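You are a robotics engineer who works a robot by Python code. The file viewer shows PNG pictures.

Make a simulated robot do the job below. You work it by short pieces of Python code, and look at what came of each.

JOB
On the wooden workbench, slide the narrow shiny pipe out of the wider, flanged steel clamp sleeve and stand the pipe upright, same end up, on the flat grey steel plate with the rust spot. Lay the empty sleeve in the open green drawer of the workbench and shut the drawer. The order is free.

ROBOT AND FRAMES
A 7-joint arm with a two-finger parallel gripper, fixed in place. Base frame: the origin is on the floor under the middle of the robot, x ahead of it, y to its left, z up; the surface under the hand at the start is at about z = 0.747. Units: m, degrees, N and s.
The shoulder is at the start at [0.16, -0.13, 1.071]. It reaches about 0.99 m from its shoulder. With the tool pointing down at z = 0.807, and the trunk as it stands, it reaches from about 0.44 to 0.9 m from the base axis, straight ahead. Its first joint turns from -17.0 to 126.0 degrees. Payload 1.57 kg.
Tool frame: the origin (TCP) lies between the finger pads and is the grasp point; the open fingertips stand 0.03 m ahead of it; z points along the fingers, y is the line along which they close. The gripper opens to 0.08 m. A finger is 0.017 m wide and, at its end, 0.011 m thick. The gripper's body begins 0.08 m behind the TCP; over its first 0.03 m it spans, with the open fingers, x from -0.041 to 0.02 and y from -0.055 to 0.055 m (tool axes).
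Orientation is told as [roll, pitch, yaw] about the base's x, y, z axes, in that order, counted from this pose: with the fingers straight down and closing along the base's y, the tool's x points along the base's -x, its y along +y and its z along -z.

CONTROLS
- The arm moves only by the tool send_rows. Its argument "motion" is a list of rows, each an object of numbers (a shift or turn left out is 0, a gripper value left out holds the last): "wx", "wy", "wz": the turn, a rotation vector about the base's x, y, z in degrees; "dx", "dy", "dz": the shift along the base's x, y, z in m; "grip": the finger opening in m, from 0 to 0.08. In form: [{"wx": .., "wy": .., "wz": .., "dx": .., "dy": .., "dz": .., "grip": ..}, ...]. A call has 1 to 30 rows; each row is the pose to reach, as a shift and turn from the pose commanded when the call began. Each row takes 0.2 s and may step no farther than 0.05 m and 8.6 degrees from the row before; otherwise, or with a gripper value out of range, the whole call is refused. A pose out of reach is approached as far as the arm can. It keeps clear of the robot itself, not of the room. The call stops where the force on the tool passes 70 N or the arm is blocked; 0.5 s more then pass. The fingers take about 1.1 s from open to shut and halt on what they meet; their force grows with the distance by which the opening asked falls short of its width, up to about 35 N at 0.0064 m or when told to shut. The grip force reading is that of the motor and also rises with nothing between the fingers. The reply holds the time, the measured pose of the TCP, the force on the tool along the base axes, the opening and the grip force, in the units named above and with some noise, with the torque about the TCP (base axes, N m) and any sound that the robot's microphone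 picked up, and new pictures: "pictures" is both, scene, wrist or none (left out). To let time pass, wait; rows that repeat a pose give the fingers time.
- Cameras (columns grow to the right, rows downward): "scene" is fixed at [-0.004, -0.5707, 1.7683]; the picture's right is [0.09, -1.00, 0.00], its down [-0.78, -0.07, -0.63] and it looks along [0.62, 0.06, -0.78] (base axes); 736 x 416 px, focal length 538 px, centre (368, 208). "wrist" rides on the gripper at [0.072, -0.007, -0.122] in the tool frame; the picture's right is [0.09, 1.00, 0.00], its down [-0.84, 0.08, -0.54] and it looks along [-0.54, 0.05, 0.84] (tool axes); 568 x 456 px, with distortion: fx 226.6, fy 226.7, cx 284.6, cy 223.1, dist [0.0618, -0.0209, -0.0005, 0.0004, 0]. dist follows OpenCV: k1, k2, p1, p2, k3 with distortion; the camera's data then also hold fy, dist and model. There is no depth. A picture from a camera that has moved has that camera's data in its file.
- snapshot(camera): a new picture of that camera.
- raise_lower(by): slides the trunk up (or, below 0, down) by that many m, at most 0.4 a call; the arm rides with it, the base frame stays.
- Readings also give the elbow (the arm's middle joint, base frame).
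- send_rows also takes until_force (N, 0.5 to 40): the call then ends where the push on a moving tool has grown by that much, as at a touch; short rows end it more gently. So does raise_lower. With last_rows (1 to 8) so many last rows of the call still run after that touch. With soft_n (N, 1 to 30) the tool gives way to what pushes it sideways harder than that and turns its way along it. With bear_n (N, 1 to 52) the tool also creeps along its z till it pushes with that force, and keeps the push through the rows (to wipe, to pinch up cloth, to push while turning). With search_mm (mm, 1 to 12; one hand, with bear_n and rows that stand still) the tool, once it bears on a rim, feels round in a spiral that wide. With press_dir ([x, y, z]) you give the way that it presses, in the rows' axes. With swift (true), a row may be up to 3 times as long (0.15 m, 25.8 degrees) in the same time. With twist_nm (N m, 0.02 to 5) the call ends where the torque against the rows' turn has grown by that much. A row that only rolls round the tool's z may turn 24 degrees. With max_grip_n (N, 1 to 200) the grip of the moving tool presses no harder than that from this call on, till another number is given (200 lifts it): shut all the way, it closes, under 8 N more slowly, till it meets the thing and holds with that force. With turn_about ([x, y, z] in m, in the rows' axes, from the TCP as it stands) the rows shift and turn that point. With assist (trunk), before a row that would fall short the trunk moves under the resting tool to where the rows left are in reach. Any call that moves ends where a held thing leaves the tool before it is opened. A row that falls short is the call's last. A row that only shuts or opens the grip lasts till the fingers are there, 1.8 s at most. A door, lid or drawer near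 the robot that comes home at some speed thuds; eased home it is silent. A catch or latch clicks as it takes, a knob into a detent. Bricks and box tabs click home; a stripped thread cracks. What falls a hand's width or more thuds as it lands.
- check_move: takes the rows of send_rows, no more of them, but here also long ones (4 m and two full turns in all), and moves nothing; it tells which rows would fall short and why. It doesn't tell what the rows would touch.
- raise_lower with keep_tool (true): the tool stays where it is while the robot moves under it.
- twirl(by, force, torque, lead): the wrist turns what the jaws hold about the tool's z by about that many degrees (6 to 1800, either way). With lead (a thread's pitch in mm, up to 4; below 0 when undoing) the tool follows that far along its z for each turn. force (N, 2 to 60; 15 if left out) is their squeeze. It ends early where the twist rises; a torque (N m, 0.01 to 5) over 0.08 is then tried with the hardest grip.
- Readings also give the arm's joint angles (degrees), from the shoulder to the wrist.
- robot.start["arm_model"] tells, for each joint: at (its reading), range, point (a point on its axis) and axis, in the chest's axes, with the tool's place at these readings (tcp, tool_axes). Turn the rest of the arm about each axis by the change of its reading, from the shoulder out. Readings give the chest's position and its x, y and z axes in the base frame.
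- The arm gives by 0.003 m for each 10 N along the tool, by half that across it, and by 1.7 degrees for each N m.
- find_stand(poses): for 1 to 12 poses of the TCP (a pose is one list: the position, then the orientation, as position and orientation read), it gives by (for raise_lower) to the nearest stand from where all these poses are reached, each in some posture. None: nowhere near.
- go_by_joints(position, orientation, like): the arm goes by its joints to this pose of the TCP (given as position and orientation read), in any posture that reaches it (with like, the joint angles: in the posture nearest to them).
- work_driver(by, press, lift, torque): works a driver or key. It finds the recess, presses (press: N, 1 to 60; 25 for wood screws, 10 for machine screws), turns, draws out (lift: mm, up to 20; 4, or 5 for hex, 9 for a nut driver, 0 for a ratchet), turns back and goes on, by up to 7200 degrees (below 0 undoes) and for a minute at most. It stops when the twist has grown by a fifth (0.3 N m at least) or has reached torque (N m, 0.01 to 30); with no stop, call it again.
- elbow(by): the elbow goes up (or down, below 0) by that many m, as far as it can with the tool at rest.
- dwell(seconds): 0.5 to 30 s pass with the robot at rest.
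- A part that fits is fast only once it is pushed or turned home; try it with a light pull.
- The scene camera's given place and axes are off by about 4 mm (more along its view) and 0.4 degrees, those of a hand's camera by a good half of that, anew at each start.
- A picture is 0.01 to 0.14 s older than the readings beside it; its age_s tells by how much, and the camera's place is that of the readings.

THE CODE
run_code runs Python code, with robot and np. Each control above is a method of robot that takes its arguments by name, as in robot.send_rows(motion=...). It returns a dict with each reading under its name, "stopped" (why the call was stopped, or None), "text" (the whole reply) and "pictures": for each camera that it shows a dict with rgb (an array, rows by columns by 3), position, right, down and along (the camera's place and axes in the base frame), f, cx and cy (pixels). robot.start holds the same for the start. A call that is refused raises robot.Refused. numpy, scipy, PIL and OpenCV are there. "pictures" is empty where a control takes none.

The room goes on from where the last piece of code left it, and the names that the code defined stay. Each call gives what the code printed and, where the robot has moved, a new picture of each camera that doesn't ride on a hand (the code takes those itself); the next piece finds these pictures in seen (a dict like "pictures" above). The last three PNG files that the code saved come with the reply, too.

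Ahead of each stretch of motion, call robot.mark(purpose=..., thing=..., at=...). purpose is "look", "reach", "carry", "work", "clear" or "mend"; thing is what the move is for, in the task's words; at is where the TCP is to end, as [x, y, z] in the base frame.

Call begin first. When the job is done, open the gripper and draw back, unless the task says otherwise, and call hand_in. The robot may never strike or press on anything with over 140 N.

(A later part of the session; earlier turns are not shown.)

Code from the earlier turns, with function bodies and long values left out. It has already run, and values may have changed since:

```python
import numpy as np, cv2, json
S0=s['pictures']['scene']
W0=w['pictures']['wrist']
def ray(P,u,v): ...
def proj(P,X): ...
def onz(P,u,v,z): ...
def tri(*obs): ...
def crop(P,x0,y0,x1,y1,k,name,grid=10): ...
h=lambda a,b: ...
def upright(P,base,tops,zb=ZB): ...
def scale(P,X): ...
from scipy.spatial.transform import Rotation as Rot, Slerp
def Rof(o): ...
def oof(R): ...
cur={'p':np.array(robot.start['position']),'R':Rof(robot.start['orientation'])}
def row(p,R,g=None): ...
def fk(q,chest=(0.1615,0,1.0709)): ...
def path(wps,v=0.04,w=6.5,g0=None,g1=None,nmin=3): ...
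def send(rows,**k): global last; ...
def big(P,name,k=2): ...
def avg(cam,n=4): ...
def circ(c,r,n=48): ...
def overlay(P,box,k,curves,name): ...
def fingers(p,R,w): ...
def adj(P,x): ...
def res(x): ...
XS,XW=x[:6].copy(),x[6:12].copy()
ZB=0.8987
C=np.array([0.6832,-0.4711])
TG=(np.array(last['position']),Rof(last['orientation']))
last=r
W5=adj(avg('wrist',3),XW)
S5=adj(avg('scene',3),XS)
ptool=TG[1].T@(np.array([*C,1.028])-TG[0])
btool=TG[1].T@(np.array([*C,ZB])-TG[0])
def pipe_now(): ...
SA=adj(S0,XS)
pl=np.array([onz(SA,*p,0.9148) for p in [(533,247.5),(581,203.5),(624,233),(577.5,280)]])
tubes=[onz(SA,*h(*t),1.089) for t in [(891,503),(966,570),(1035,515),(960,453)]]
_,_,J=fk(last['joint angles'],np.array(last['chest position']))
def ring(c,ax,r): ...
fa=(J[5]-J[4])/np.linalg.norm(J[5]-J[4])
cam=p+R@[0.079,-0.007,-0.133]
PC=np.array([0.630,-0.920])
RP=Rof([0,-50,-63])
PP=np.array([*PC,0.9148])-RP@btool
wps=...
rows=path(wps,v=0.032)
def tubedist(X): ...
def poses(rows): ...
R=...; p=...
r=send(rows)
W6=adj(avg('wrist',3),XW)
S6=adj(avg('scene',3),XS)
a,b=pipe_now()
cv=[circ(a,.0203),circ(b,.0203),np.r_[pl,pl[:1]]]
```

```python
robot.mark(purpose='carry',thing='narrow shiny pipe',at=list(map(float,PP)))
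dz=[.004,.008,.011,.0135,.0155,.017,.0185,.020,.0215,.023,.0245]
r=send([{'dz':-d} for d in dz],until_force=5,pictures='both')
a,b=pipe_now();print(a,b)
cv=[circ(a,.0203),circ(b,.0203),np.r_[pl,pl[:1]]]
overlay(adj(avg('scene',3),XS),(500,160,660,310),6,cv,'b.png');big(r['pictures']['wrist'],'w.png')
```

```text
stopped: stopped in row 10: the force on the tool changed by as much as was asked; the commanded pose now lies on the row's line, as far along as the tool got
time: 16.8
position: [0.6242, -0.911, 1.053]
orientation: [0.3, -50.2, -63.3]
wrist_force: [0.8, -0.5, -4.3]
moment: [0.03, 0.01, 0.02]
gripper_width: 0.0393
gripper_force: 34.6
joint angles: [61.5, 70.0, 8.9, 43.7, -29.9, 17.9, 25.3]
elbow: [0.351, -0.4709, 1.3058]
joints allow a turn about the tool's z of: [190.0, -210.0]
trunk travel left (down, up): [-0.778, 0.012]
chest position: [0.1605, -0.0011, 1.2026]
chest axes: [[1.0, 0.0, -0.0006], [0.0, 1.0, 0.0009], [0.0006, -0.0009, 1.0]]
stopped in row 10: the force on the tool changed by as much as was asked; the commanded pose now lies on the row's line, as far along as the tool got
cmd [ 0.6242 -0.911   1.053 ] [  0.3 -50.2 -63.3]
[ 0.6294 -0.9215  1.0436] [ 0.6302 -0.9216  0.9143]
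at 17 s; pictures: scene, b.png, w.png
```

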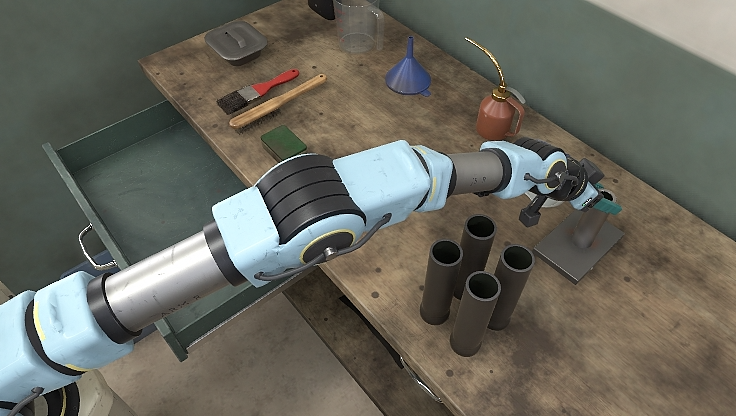

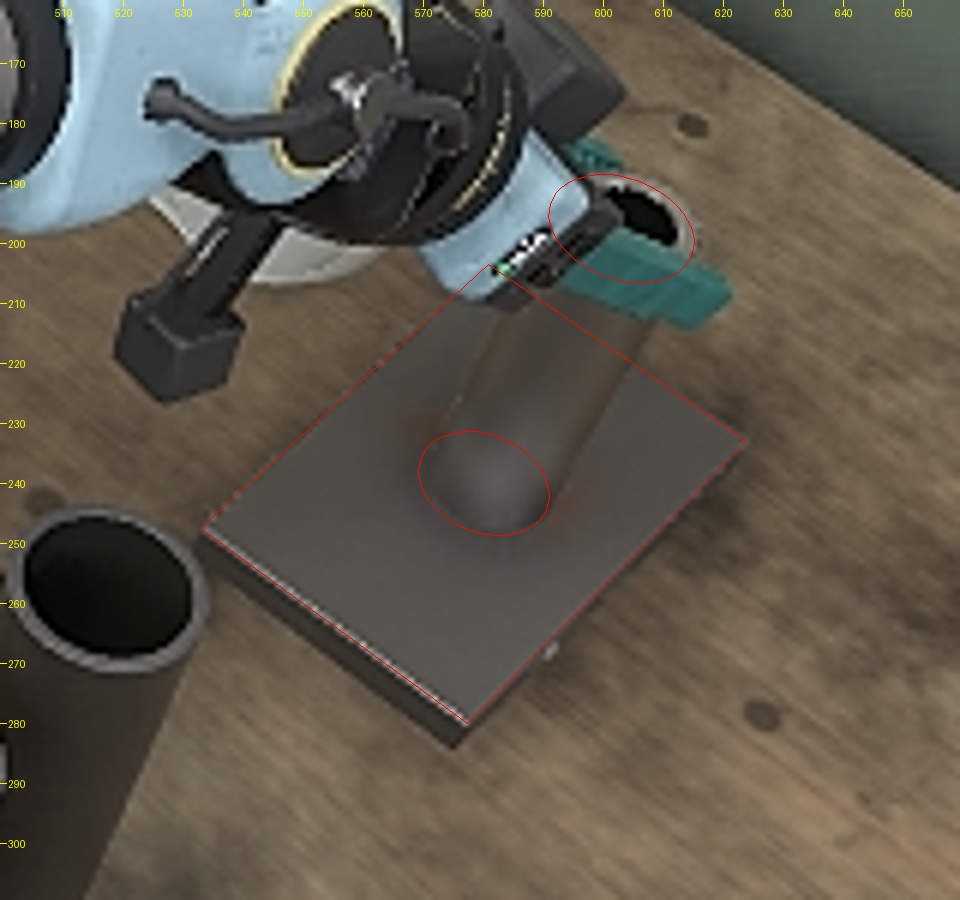

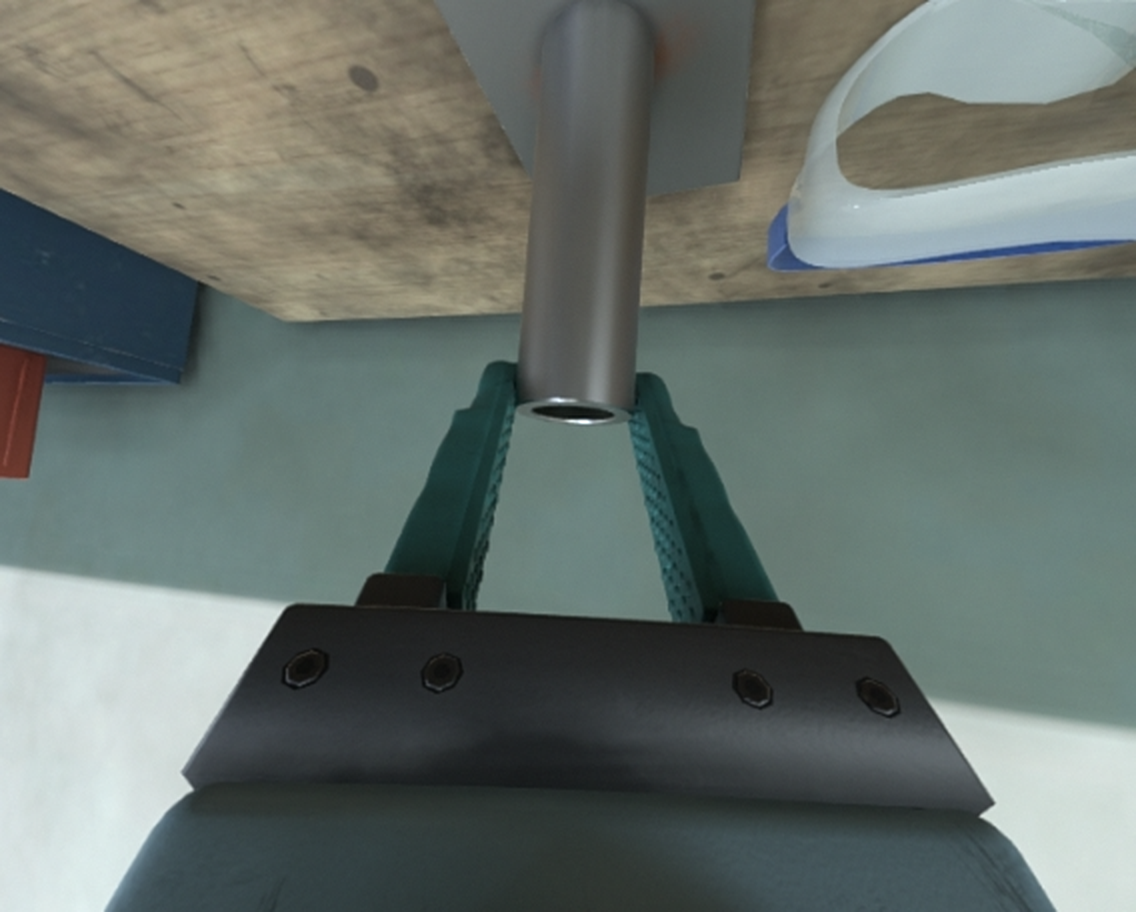

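```python
cur['p']=np.array([0.6246,-0.9097,1.053]);cur['R']=RP
RS=Rof([0,-60,-42]); zs=RS[:,2]
GS=np.array([*C,0.957])-0.010*zs; preS=GS-0.075*zs
wps=[(cur['p']+[0,0.003,0.05],RP),([0.632,-0.87,1.15],Rof([0,-50,-61])),([0.64,-0.66,1.155],Rof([0,-52,-52])),([0.612,-0.47,1.085],Rof([0,-57,-44])),(preS,RS)]
rowsB=path(wps,v=0.04,g1=0.08)
def sleevedist(X): return np.hypot(max(np.linalg.norm(X[:2]-C)-.034,0),max(X[2]-1.0075,0))
tipsT=np.array([[sx*.0085,sy*y,.03] for sx in(1,-1) for sy in(1,-1) for y in(.04,.052)])
for p,R in poses(rowsB):
    print(p,round(tubedist(p+R@[0.079,-0.007,-0.133])-.022,3),round(tubedist(p-.225*R[:,2]),3),round(min(sleevedist(p+R@t) for t in tipsT),3),round(min(tubedist(p+R@t) for t in tipsT),3))
print(robot.check_move(motion=rowsB+[row(GS,RS)])['text'])
WA0=adj(W0,XW)
print('edge',[onz(SA,*p,ZB).round(4) for p in [(170,95.5),(246,178),(330,267)]],[onz(WA0,*p,ZB).round(4) for p in [(20,14.5),(120,107),(260,225)]])
for z in(.857,.862):print('front',z,[onz(SA,*p,z).round(4) for p in [(41.5,145),(48,141.5),(164,336),(170,333)]],[onz(WA0,*p,z).round(4) for p in [(436.5,204.3),(410,154),(372,88),(327.5,0)]])
print('floor',[onz(SA,*p,.747).round(4) for p in [(73,174),(140,139),(182,120.5)]],[onz(WA0,*p,.747).round(4) for p in [(401,187),(115,0),(85,53)]])
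print('handle',tri((SA,79,237),(WA0,382,70)),tri((SA,97,267),(WA0,351,10)),tri((SA,85,253),(WA0,372.5,39)))
```

```text
[ 0.6246 -0.9095  1.067 ] 0.035 0.127 0.398 0.204
[ 0.6246 -0.9078  1.0929] 0.04 0.152 0.399 0.203
[ 0.6275 -0.8945  1.1307] 0.058 0.187 0.393 0.195
[ 0.6324 -0.8649  1.1504] 0.067 0.205 0.369 0.179
[ 0.6348 -0.8315  1.1522] 0.064 0.206 0.337 0.16
[ 0.6368 -0.7927  1.1535] 0.066 0.208 0.3 0.14
[ 0.6384 -0.7508  1.1543] 0.076 0.213 0.261 0.112
[ 0.6395 -0.7084  1.1548] 0.089 0.22 0.224 0.09
[ 0.64  -0.668  1.155] 0.104 0.23 0.19 0.08
[ 0.6383 -0.6294  1.1527] 0.123 0.241 0.16 0.08
[ 0.6324 -0.5892  1.1442] 0.143 0.253 0.129 0.086
[ 0.6246 -0.5495  1.1306] 0.167 0.266 0.102 0.103
[ 0.6172 -0.5129  1.1134] 0.193 0.281 0.082 0.126
[ 0.6126 -0.4816  1.094 ] 0.217 0.295 0.063 0.142
[ 0.613  -0.4574  1.0717] 0.239 0.306 0.041 0.159
[ 0.6191 -0.4374  1.0387] 0.258 0.315 0.021 0.178
[ 0.6251 -0.4265  1.0128] 0.268 0.321 0.021 0.19
[ 0.6285 -0.4218  0.9995] 0.273 0.325 0.025 0.196
every row is in reach
edge [array([0.9895, 0.0129, 0.8987]), array([ 0.74  , -0.2374,  0.8987]), array([ 0.5341, -0.4483,  0.8987])] [array([ 0.6087, -0.3679,  0.8987]), array([ 0.7016, -0.2768,  0.8987]), array([ 0.8889, -0.0687,  0.8987])]
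front 0.857 [array([0.8333, 0.2871, 0.857 ]), array([0.846 , 0.2771, 0.857 ]), array([ 0.3861, -0.1632,  0.857 ]), array([ 0.3928, -0.1721,  0.857 ])] [array([0.8334, 0.2873, 0.857 ]), array([0.7384, 0.1945, 0.857 ]), array([0.6446, 0.0955, 0.857 ]), array([0.5543, 0.0069, 0.857 ])]
front 0.862 [array([0.8287, 0.2823, 0.862 ]), array([0.8414, 0.2725, 0.862 ]), array([ 0.3839, -0.1655,  0.862 ]), array([ 0.3906, -0.1744,  0.862 ])] [array([0.831 , 0.2834, 0.862 ]), array([0.7372, 0.1917, 0.862 ]), array([0.6445, 0.0938, 0.862 ]), array([0.5553, 0.0063, 0.862 ])]
floor [array([0.8423, 0.2625, 0.747 ]), array([0.9812, 0.138 , 0.747 ]), array([1.063, 0.048, 0.747])] [array([0.8454, 0.2668, 0.747 ]), array([ 0.5658, -0.3306,  0.747 ]), array([ 0.6439, -0.4066,  0.747 ])]
handle (array([0.6189, 0.1227, 0.8024]), [0.0007, 0.0007]) (array([0.5499, 0.0527, 0.7999]), [0.0017, 0.0017]) (array([0.581 , 0.0943, 0.7999]), [0.0001, 0.0001])
at 17 s; pictures: scene
```

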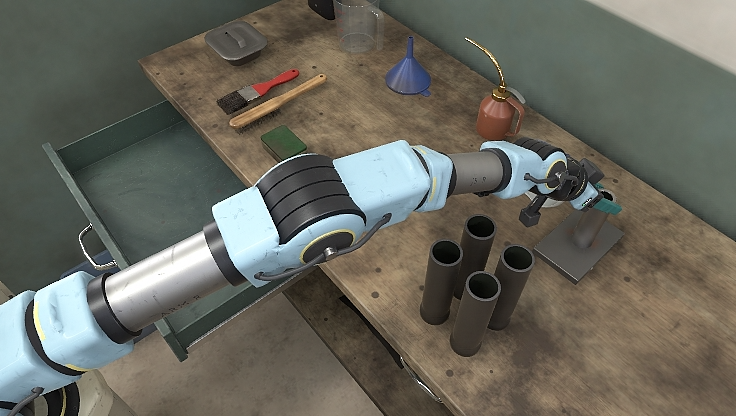

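```python
preS=GS-0.088*zs
up=np.array([0.627,-0.90,1.128])
robot.mark(purpose='clear',thing='narrow shiny pipe',at=list(map(float,up)))
rows=[{'grip':0.056}]+[row(cur['p']+[0,0,d],RP,g) for d,g in((.008,.07),(.025,.08),(.05,.08))]+[row(up,RP,.08)]
r=send(rows)
if r['stopped'] is None:
    wps=[([0.633,-0.85,1.155],Rof([0,-50,-60])),([0.635,-0.66,1.155],Rof([0,-52,-52])),([0.598,-0.46,1.085],Rof([0,-57,-44])),(preS,RS)]
    robot.mark(purpose='reach',thing='flanged steel clamp sleeve',at=list(map(float,GS)))
    r=send(path(wps,v=0.038,g1=0.08))
W7=adj(avg('wrist',3),XW);S7=adj(avg('scene',3),XS)
cv=[circ([*C,ZB],.0297),circ([*C,1.0075],.034)]+fingers(GS,RS,.082)
overlay(W7,(0,0,568,330),2,cv,'a.png');crop(S7,500,160,660,310,5,'b.png')
```

```text
stopped: None
time: 18.9
position: [0.6257, -0.9013, 1.1295]
orientation: [0.3, -50.1, -63.3]
wrist_force: [-0.5, -0.7, 0.7]
moment: [-0.02, -0.03, 0.03]
gripper_width: 0.0799
gripper_force: 0.0
joint angles: [61.8, 63.7, 10.9, 45.0, -28.4, 23.2, 22.9]
elbow: [0.3434, -0.4613, 1.3481]
joints allow a turn about the tool's z of: [190.0, -210.0]
trunk travel left (down, up): [-0.778, 0.012]
chest position: [0.1604, -0.0009, 1.2027]
chest axes: [[1.0, 0.0, -0.0005], [0.0, 1.0, 0.0007], [0.0005, -0.0007, 1.0]]
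cmd [ 0.627 -0.9    1.128] [ -0. -50. -63.]
stopped: None
time: 23.3
position: [0.621, -0.4149, 1.0053]
orientation: [0.0, -59.6, -42.2]
wrist_force: [-0.5, -0.3, 0.2]
moment: [0.0, -0.01, 0.03]
gripper_width: 0.0799
gripper_force: 0.1
joint angles: [-2.2, 48.0, -31.7, 135.7, 7.1, -52.9, 26.6]
elbow: [0.4838, -0.1383, 1.4497]
joints allow a turn about the tool's z of: [270.0, -210.0]
trunk travel left (down, up): [-0.778, 0.012]
chest position: [0.1605, -0.0005, 1.2021]
chest axes: [[1.0, 0.0001, -0.0005], [-0.0001, 1.0, 0.0], [0.0005, 0.0, 1.0]]
cmd [ 0.6201 -0.4143  1.006 ] [ -0. -60. -42.]
at 23 s; pictures: scene, a.png, b.png
```

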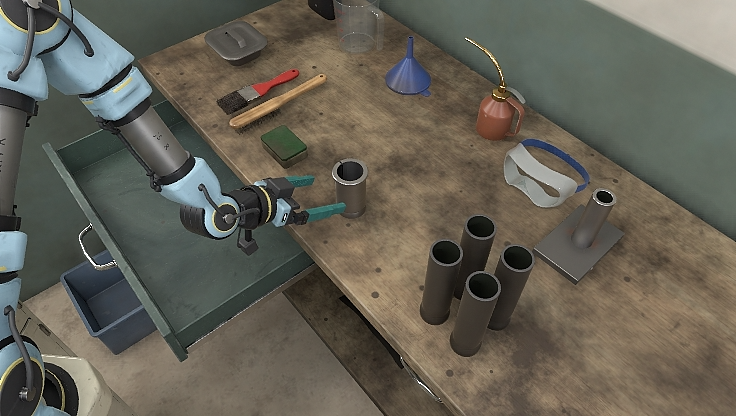

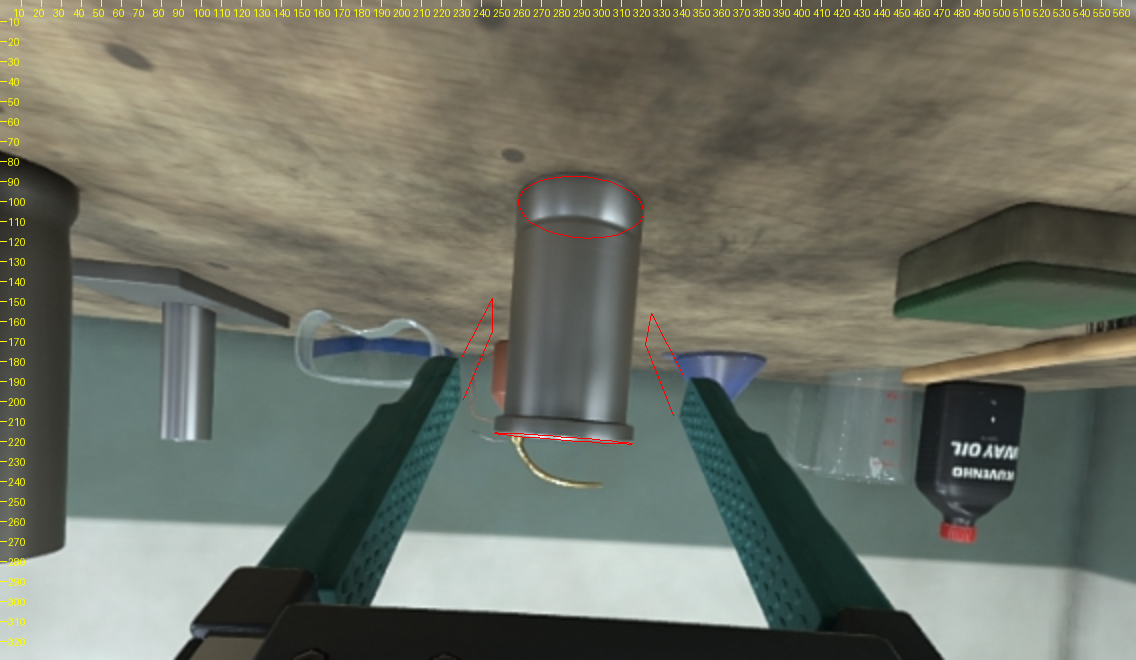

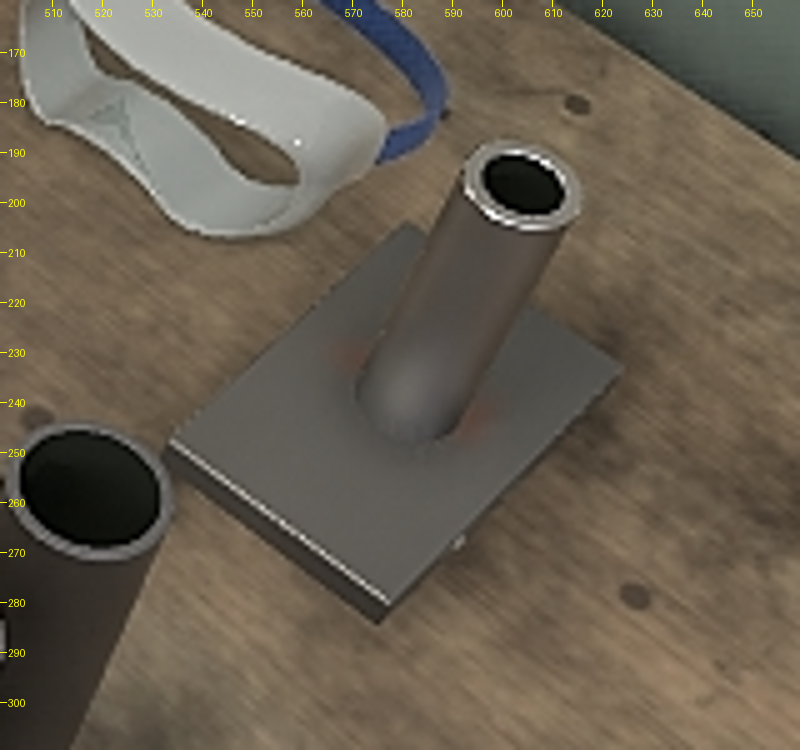

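```python
nD=np.array([1,-1,0])/2**.5;tD=np.array([1,1,0])/2**.5
D=lambda n,t,z:n*nD+t*tD+np.array([0,0,z])
RL=Rof([0,27.6,-45]); zl=RL[:,2]
CL=D(0.515,0.40,0.747+0.0322); PL=CL-0.010*zl
def carry_wps():
    return [(GS+[-0.003,0.005,0.045],RS),(D(0.70,0.215,1.025),Rof([0,-33,-43])),(D(0.575,0.32,0.99),Rof([0,0,-44])),(D(0.525,0.39,0.89),Rof([0,22,-45])),(PL+[0,0,0.018],RL)]
c=robot.check_move(motion=[row(GS,RS)]+[row(*w) for w in carry_wps()]+[row(PL-[0,0,.01],RL)]);print(c['text'])
if c['text'].startswith('every row'):
    robot.mark(purpose='reach',thing='flanged steel clamp sleeve',at=list(map(float,GS)))
    r=send(path([(GS,RS)],v=0.025)+[row(GS,RS,0.0)],pictures='wrist')
    W8=adj(r['pictures']['wrist'],XW)
    overlay(W8,(170,30,410,290),4,[circ([*C,ZB],.0297),circ([*C,1.0075],.034)],'a.png')
```

```text
every row is in reach
stopped: None
time: 26.0
position: [0.677, -0.4686, 0.9612]
orientation: [0.0, -60.2, -42.2]
wrist_force: [2.2, 0.1, 0.2]
moment: [-0.07, 0.05, 0.05]
gripper_width: 0.0596
gripper_force: 35.6
joint angles: [3.3, 57.5, -30.5, 121.0, 5.3, -48.9, 28.9]
elbow: [0.5172, -0.1688, 1.3914]
joints allow a turn about the tool's z of: [270.0, -230.0]
trunk travel left (down, up): [-0.778, 0.012]
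chest position: [0.1607, -0.0006, 1.2022]
chest axes: [[1.0, 0.0, -0.0007], [0.0, 1.0, 0.0], [0.0007, 0.0, 1.0]]
cmd [ 0.6768 -0.4653  0.962 ] [ -0. -60. -42.]
at 26 s; pictures: scene, a.png
```

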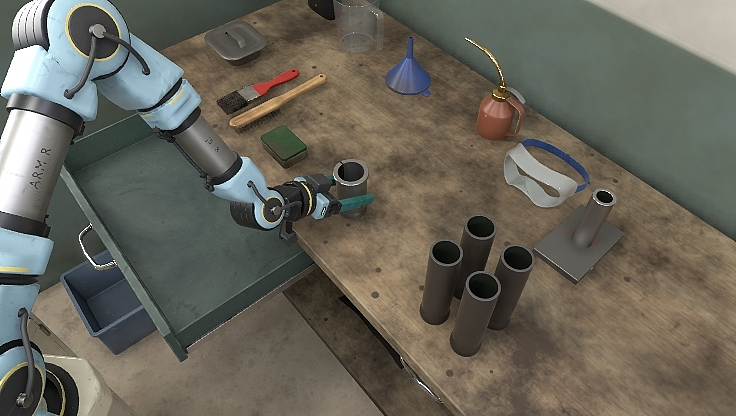

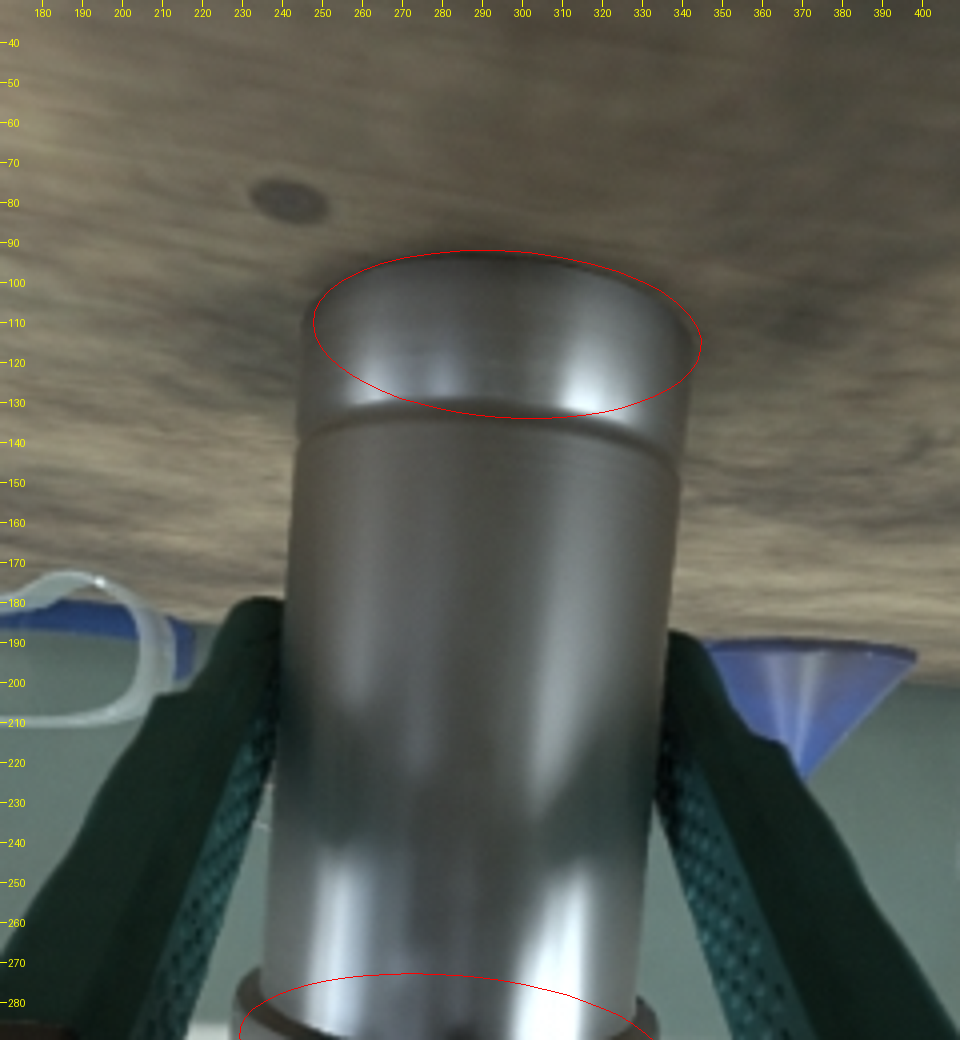

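```python
TS=(np.array(last['position']),Rof(last['orientation']))
sl_tool=[(circ([*C,z],rr)-TS[0])@TS[1] for z,rr in((ZB,.0302),(0.9995,.0342),(1.0075,.0342))]
yo=np.mean(sl_tool[0][:-1,1]); sl_tool=[s-[0,yo,0] for s in sl_tool]
def benchdist(X): X=np.atleast_2d(X); return np.hypot(np.maximum(0.691-X@nD,0),np.maximum(X[:,2]-ZB,0)).min()
rows=path(carry_wps(),v=0.03,w=5.5);ok=True
for p,R in poses(rows):
    X=np.vstack(sl_tool)@R.T+p
    print(p,round(benchdist(X),3),round(X[:,2].min(),3),round((X@nD).min(),3),round(benchdist([p-k*R[:,2] for k in(.1,.15,.2,.25)]),3)); ok&=benchdist(X)>0.004
c=robot.check_move(motion=rows);print(c['text'])
if ok and c['text'].startswith('every row'):
    robot.mark(purpose='carry',thing='flanged steel clamp sleeve',at=list(map(float,PL)))
    r=send(rows)
    W9=adj(avg('wrist',2),XW);S9=adj(avg('scene',2),XS)
    p,R=np.array(last['position']),Rof(last['orientation']);cv=[s@R.T+p for s in sl_tool];print([c_[:,2].min() for c_ in cv])
    overlay(W9,(130,30,450,310),3,cv,'a.png');overlay(S9,(100,140,300,320),5,cv,'b.png')
```

```text
[ 0.6763 -0.465   0.9742] 0.013 0.912 0.779 0.126
[ 0.6751 -0.4629  0.9969] 0.036 0.934 0.777 0.148
[ 0.6722 -0.4566  1.0103] 0.047 0.946 0.771 0.165
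[ 0.6673 -0.44    1.0161] 0.05 0.949 0.751 0.179
[ 0.661  -0.4151  1.0205] 0.053 0.951 0.723 0.19
[ 0.6546 -0.3862  1.0234] 0.054 0.952 0.693 0.201
[ 0.6491 -0.3572  1.0248] 0.054 0.953 0.664 0.211
[ 0.6455 -0.3312  1.0247] 0.054 0.952 0.639 0.218
[ 0.6422 -0.3043  1.0225] 0.059 0.95 0.614 0.224
[ 0.6391 -0.2762  1.0181] 0.074 0.947 0.588 0.227
[ 0.6364 -0.248   1.012 ] 0.096 0.942 0.564 0.229
[ 0.6343 -0.2207  1.0045] 0.103 0.937 0.541 0.229
[ 0.6331 -0.1953  0.996 ] 0.099 0.931 0.52 0.226
[ 0.6331 -0.1725  0.9861] 0.096 0.925 0.503 0.222
[ 0.6355 -0.1491  0.9693] 0.093 0.911 0.488 0.211
[ 0.6395 -0.1266  0.9462] 0.096 0.892 0.475 0.195
[ 0.6437 -0.108   0.9199] 0.105 0.87 0.465 0.176
[ 0.6468 -0.0963  0.8932] 0.114 0.848 0.46 0.156
[ 0.6483 -0.0905  0.8665] 0.118 0.824 0.458 0.141
[ 0.6496 -0.0863  0.8372] 0.122 0.796 0.456 0.129
[ 0.6501 -0.0848  0.8166] 0.123 0.777 0.456 0.116
[ 0.6503 -0.0846  0.8061] 0.124 0.767 0.456 0.11
every row is in reach
stopped: None
time: 31.0
position: [0.6485, -0.0836, 0.806]
orientation: [0.0, 27.4, -44.9]
wrist_force: [0.0, 0.3, -6.3]
moment: [-0.02, -0.01, 0.0]
gripper_width: 0.0596
gripper_force: 35.2
joint angles: [6.4, 67.9, 5.1, 89.5, 18.4, 45.3, 25.8]
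elbow: [0.5475, -0.1704, 1.3212]
joints allow a turn about the tool's z of: [170.0, -250.0]
trunk travel left (down, up): [-0.778, 0.012]
chest position: [0.1609, -0.0005, 1.2025]
chest axes: [[1.0, 0.0, -0.0008], [0.0, 1.0, -0.0001], [0.0008, 0.0001, 1.0]]
cmd [ 0.6503 -0.0846  0.8061] [  0.   27.6 -45. ]
[np.float64(0.7670073346117366), np.float64(0.7672404999879213), np.float64(0.7675755052177549)]
at 31 s; pictures: scene, a.png, b.png
```

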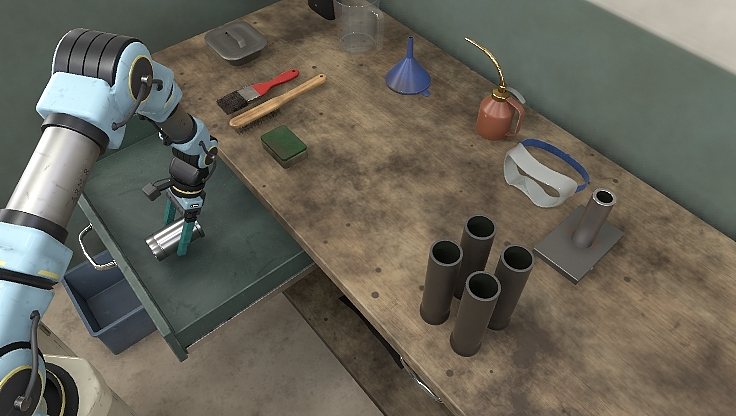

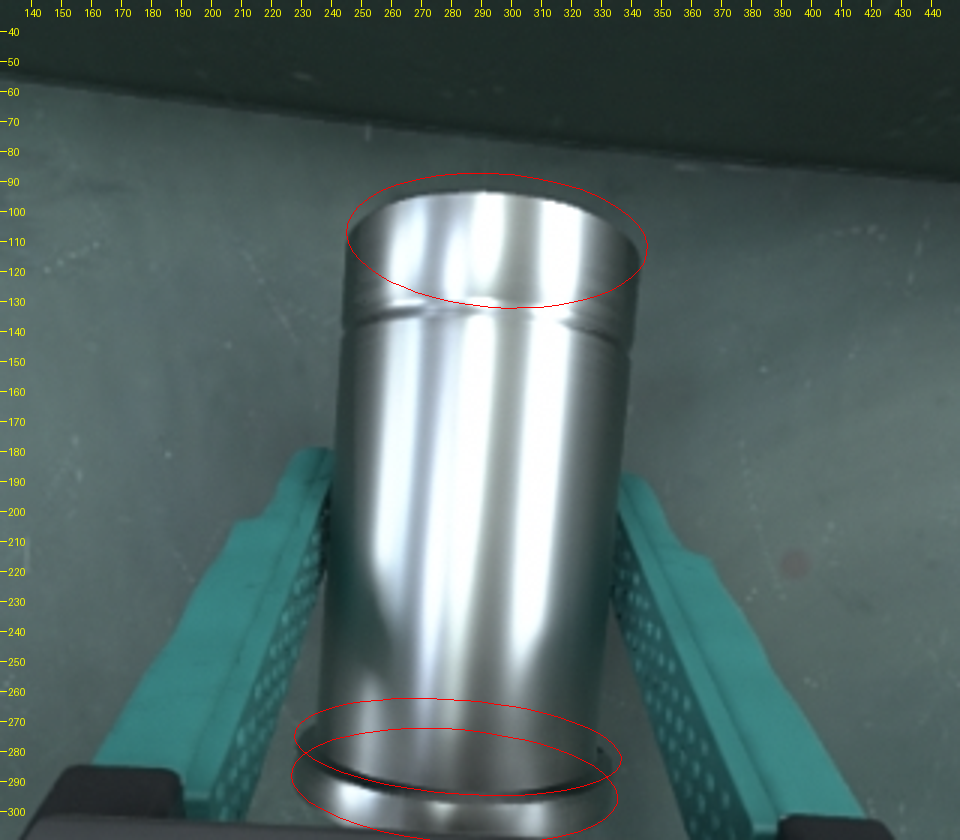

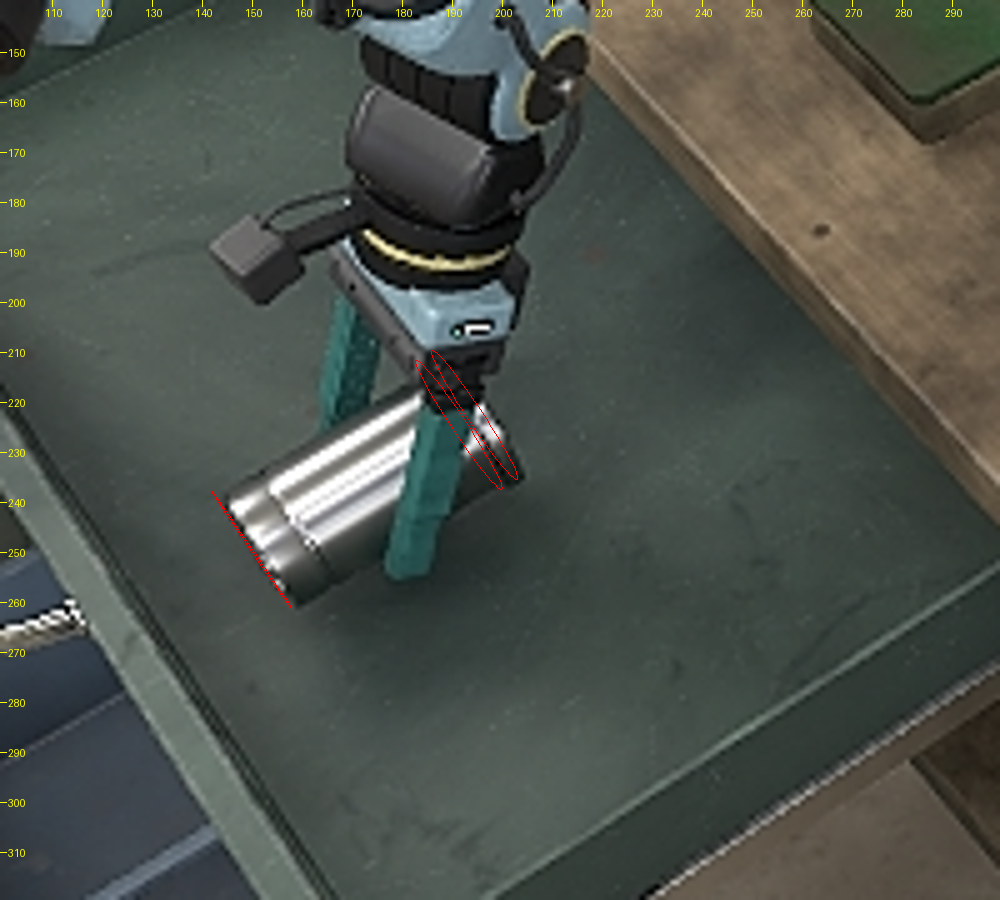

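```python
robot.mark(purpose='carry',thing='flanged steel clamp sleeve',at=list(map(float,PL)))
dz=[.005,.010,.014,.0165,.0185,.020,.0215,.023,.0245,.026,.0275,.029]
p0=cur['p'].copy()
r=send([{'dz':-d} for d in dz],until_force=5)
p,R=np.array(last['position']),Rof(last['orientation']);print([(s@R.T+p)[:,2].min() for s in sl_tool])
if r['stopped']: cur['p']=np.array([*p0[:2],p[2]]);cur['R']=RL
for th in (20,30):
    RH=Rof([0,-th,-45])
    wps=[(D(0.535,0.40,0.86),RL),(D(0.47,0.42,0.925),Rof([0,12,-45])),(D(0.34,0.465,0.915),Rof([0,-12,-45])),(D(0.295,0.4775,0.86),RH),(D(0.30,0.4775,0.805),RH),(D(0.5,0.4775,0.805),RH),(D(0.69,0.4775,0.805),RH)]
    print(th,robot.check_move(motion=[row(*w) for w in wps])['text'])
```

```text
stopped: stopped in row 9: the force on the tool changed by as much as was asked; the commanded pose now lies on the row's line, as far along as the tool got
time: 33.2
position: [0.6499, -0.086, 0.7861]
orientation: [-0.1, 27.4, -44.9]
wrist_force: [0.5, -0.8, -6.1]
moment: [0.0, -0.01, -0.02]
gripper_width: 0.0596
gripper_force: 35.1
joint angles: [6.5, 70.4, 5.1, 87.7, 18.3, 44.7, 25.4]
elbow: [0.549, -0.1713, 1.3009]
joints allow a turn about the tool's z of: [170.0, -250.0]
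trunk travel left (down, up): [-0.778, 0.012]
chest position: [0.1609, -0.0005, 1.2024]
chest axes: [[1.0, 0.0, -0.0009], [0.0, 1.0, -0.0001], [0.0009, 0.0001, 1.0]]
stopped in row 9: the force on the tool changed by as much as was asked; the commanded pose now lies on the row's line, as far along as the tool got
cmd [ 0.6499 -0.086   0.7861] [ -0.1  27.4 -44.9]
[np.float64(0.747109323884982), np.float64(0.7473426784637553), np.float64(0.7476776783174446)]
20 every row is in reach
30 every row is in reach
at 33 s; pictures: scene
```

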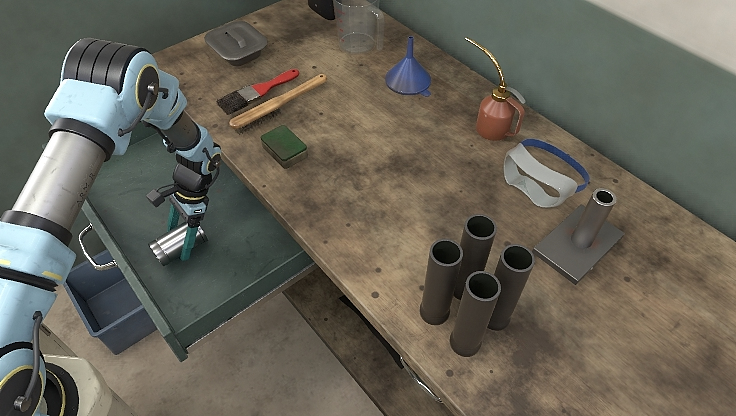

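```python
p0=cur['p'].copy(); up=p0+[0,0,0.075]
robot.mark(purpose='clear',thing='flanged steel clamp sleeve',at=list(map(float,up)))
rows=[row(p0-[0,0,.001],RL),row(p0-[0,0,.001],RL,0.074)]+[row(p0+[0,0,d],RL,.08) for d in(.008,.028,.055,.075)]
r=send(rows,pictures='wrist');big(r['pictures']['wrist'],'w.png')
crop(S0,330,285,470,416,7,'a.png')
for uv in[(403,359),(420,382),(438,400)]:
    X=onz(SA,*uv,.80);print(X@nD,X@tD)
```

```text
stopped: None
time: 35.0
position: [0.6483, -0.0843, 0.8603]
orientation: [-0.1, 27.4, -44.9]
wrist_force: [-0.6, 0.3, 0.2]
moment: [0.0, -0.04, 0.03]
gripper_width: 0.0796
gripper_force: 0.0
joint angles: [6.4, 61.1, 5.1, 93.2, 18.0, 48.2, 27.2]
elbow: [0.5302, -0.1676, 1.3641]
joints allow a turn about the tool's z of: [160.0, -260.0]
trunk travel left (down, up): [-0.778, 0.012]
chest position: [0.1607, -0.0004, 1.2025]
chest axes: [[1.0, 0.0, -0.0006], [0.0, 1.0, -0.0001], [0.0006, 0.0001, 1.0]]
cmd [ 0.6503 -0.0846  0.8611] [ -0.   27.6 -45. ]
0.7110489701826678 -0.13476098418792315
0.7056541347494304 -0.18707117970276707
0.7080801661935628 -0.23141232580199345
at 35 s; pictures: scene, w.png, a.png
```

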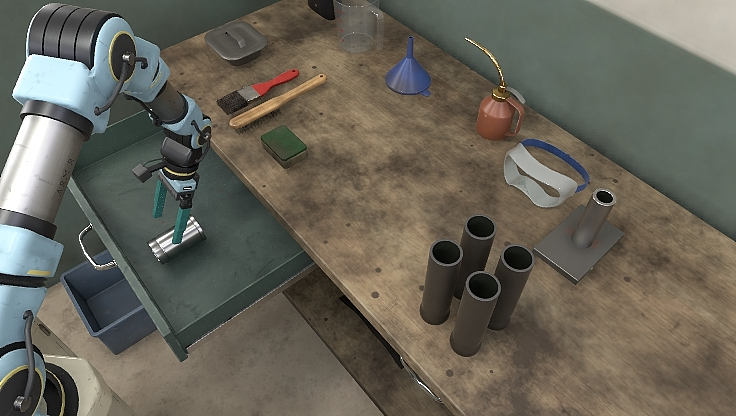

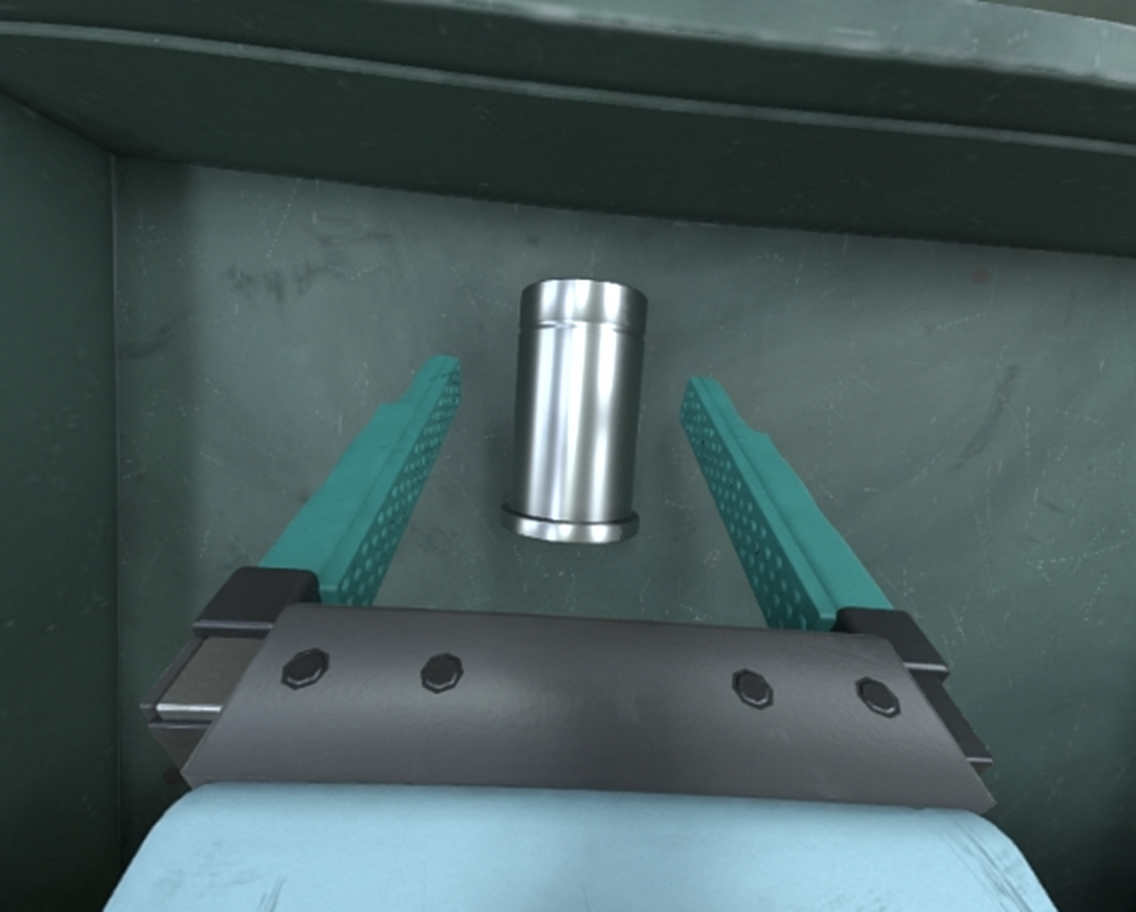

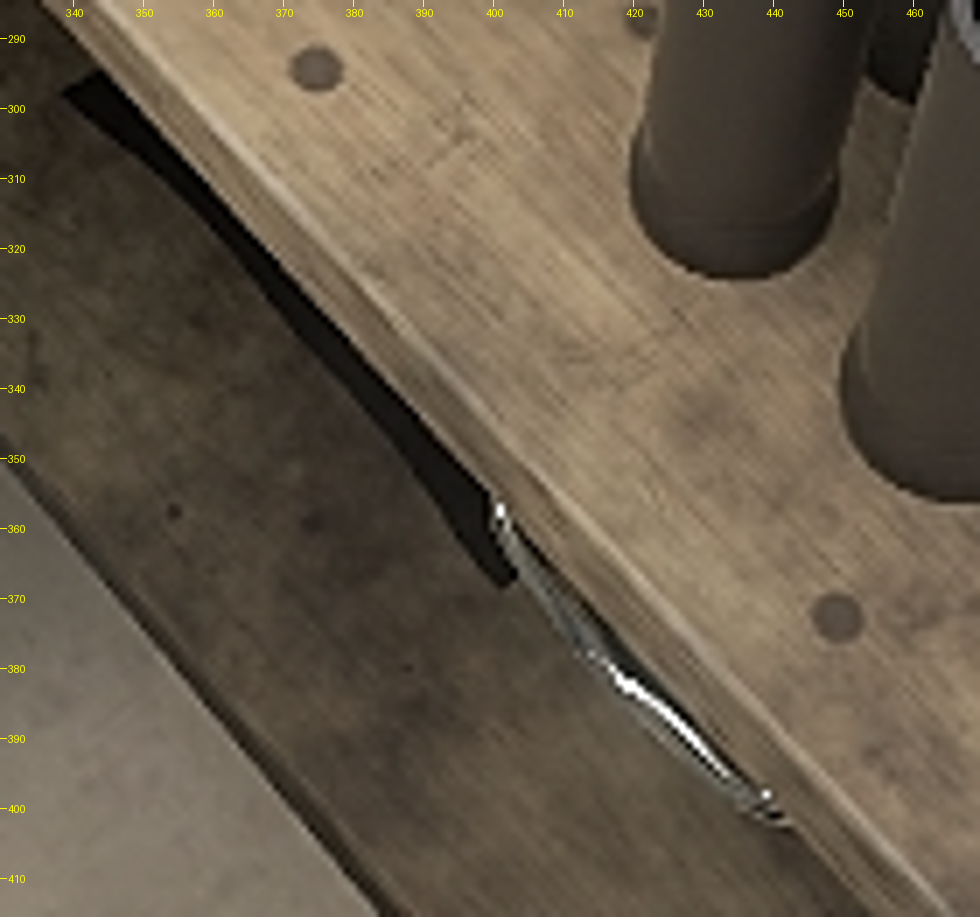

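```python
crop(S5,0,230,190,416,6,'a.png')
crop(W0,300,0,568,170,4,'b.png',20)
for uv in[(0,279),(40,322),(66,350)]:
    print([onz(SA,*uv,z)[:2] for z in(0,.3,.6,.8,1.0,1.2)])
print(proj(SA,[D(.144,.47,.85),D(.29,.4775,.8),D(.145,.4775,.97)]))
```

```text
[array([0.9208, 0.9184]), array([0.7638, 0.665 ]), array([0.6068, 0.4116]), array([0.5021, 0.2427]), array([0.3974, 0.0738]), array([ 0.2927, -0.0951])]
[array([0.7639, 0.6832]), array([0.6336, 0.4698]), array([0.5032, 0.2564]), array([0.4163, 0.1141]), array([ 0.3294, -0.0281]), array([ 0.2425, -0.1704])]
[array([0.6706, 0.5435]), array([0.5561, 0.3539]), array([0.4417, 0.1642]), array([0.3653, 0.0378]), array([ 0.289 , -0.0886]), array([ 0.2127, -0.2151])]
[[-26.1827 296.4404]
 [ 59.9024 266.6395]
 [-66.0654 259.4008]]
at 35 s; pictures: a.png, b.png
```

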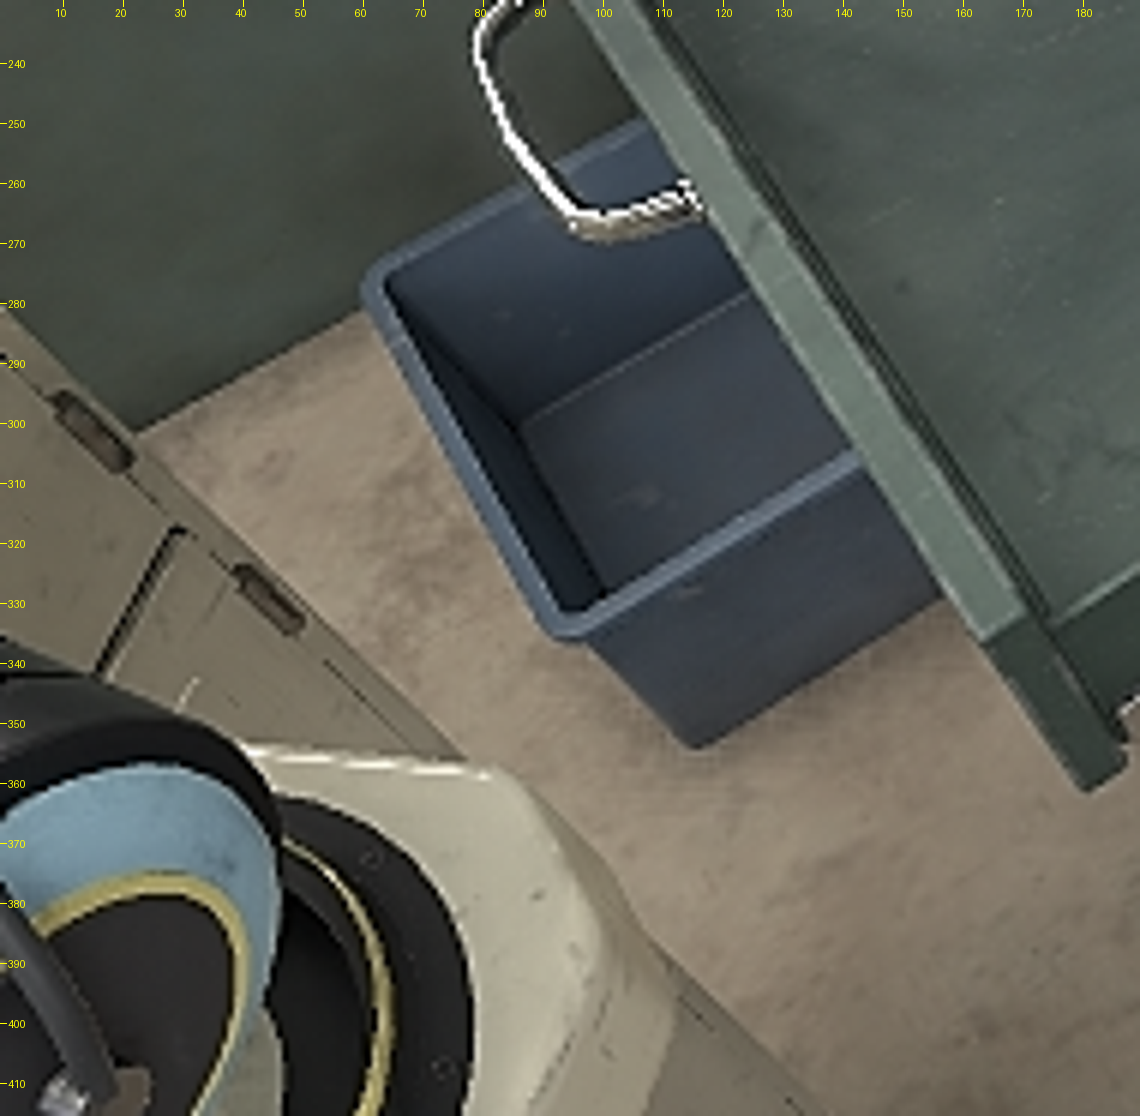

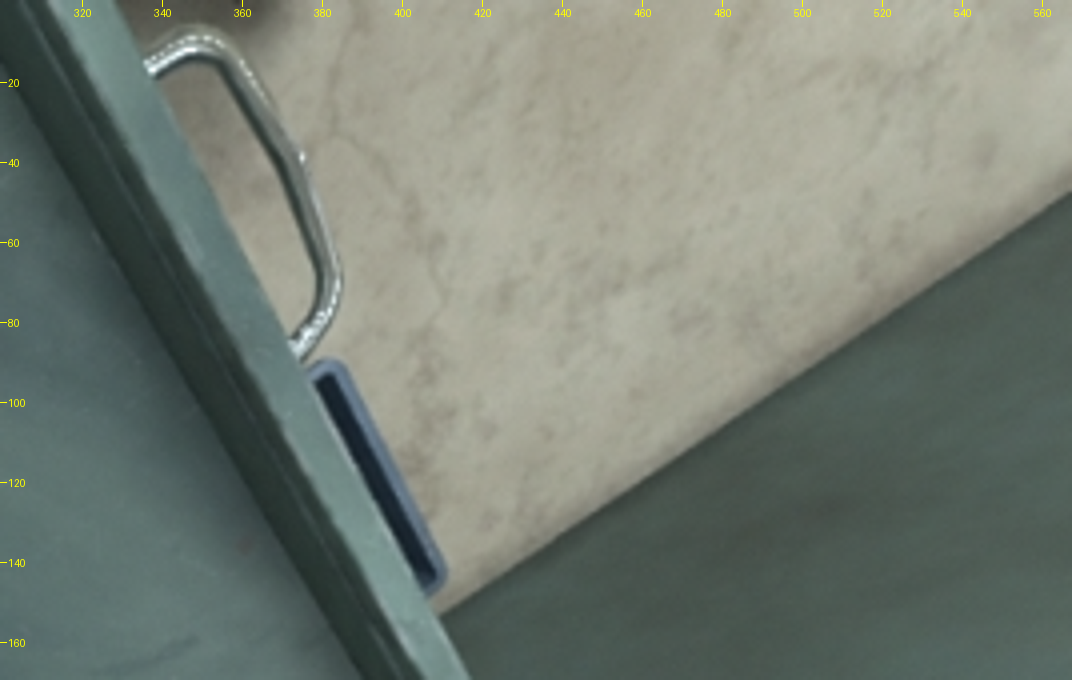

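```python
for uv in[(1,280),(23,302),(77,356),(108,388),(134,415)]:
    o,d=ray(SA,*uv);print(uv,np.degrees(np.arctan2(d[1],d[0])),d[2]/np.hypot(*d[:2]))
for z in(.6,.8,.9,1.0,1.1):
    a,b=onz(SA,29,317.5,z),onz(SA,16,341,z);print(z,a,b,np.degrees(np.arctan2(*(b-a)[[1,0]])),np.linalg.norm(b-a))
for uv in[(357,0),(345,0),(368,0)]: print(uv,[onz(WA0,*uv,z)[:2] for z in(0,.1,.3,.6,.8,1.0)])
def enh(P,box,k,name,lo,hi):
    Q=dict(P);Q['rgb']=np.clip((P['rgb'].astype(float)-lo)*255/(hi-lo),0,255).astype(np.uint8);crop(Q,*box,k,name)
enh(W0,(310,0,420,70),10,'a.png',20,190)
enh(S5,(0,260,200,416),6,'b.png',30,170)
Wn=adj(avg('wrist',3),XW);enh(Wn,(400,0,568,70),7,'c.png',30,200)
```

```text
(1, 280) 58.21644725054907 -1.0105249642974172
(23, 302) 58.272454153438616 -1.1073064724599533
(77, 356) 58.44629017511022 -1.4076928703441878
(108, 388) 58.68970993386137 -1.641589501482279
(134, 415) 58.96510903352121 -1.8878242414336017
0.6 [0.512 0.288 0.6  ] [0.4519 0.289  0.6   ] 179.06874820104613 0.06008199849833123
0.8 [0.4236 0.1403 0.8   ] [0.3738 0.1411 0.8   ] 179.0687482010461 0.0497631071319997
0.9 [0.3794 0.0665 0.9   ] [0.3348 0.0672 0.9   ] 179.0687482010461 0.044603661448833876
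1.0 [ 0.3352 -0.0074  1.    ] [ 0.2958 -0.0067  1.    ] 179.06874820104608 0.03944421576566811
1.1 [ 0.291  -0.0812  1.1   ] [ 0.2567 -0.0807  1.1   ] 179.06874820104608 0.03428477008250241
(357, 0) [array([0.3764, 0.2238]), array([0.3968, 0.203 ]), array([0.4376, 0.1614]), array([0.4988, 0.0989]), array([0.5395, 0.0573]), array([0.5803, 0.0157])]
(345, 0) [array([0.3803, 0.1761]), array([0.4004, 0.1591]), array([0.4406, 0.1249]), array([0.5008, 0.0737]), array([0.541 , 0.0395]), array([0.5812, 0.0054])]
(368, 0) [array([0.3729, 0.2675]), array([0.3936, 0.2433]), array([0.4349, 0.1948]), array([0.4969, 0.1221]), array([0.5382, 0.0736]), array([0.5796, 0.0251])]
at 35 s; pictures: a.png, b.png, c.png
```

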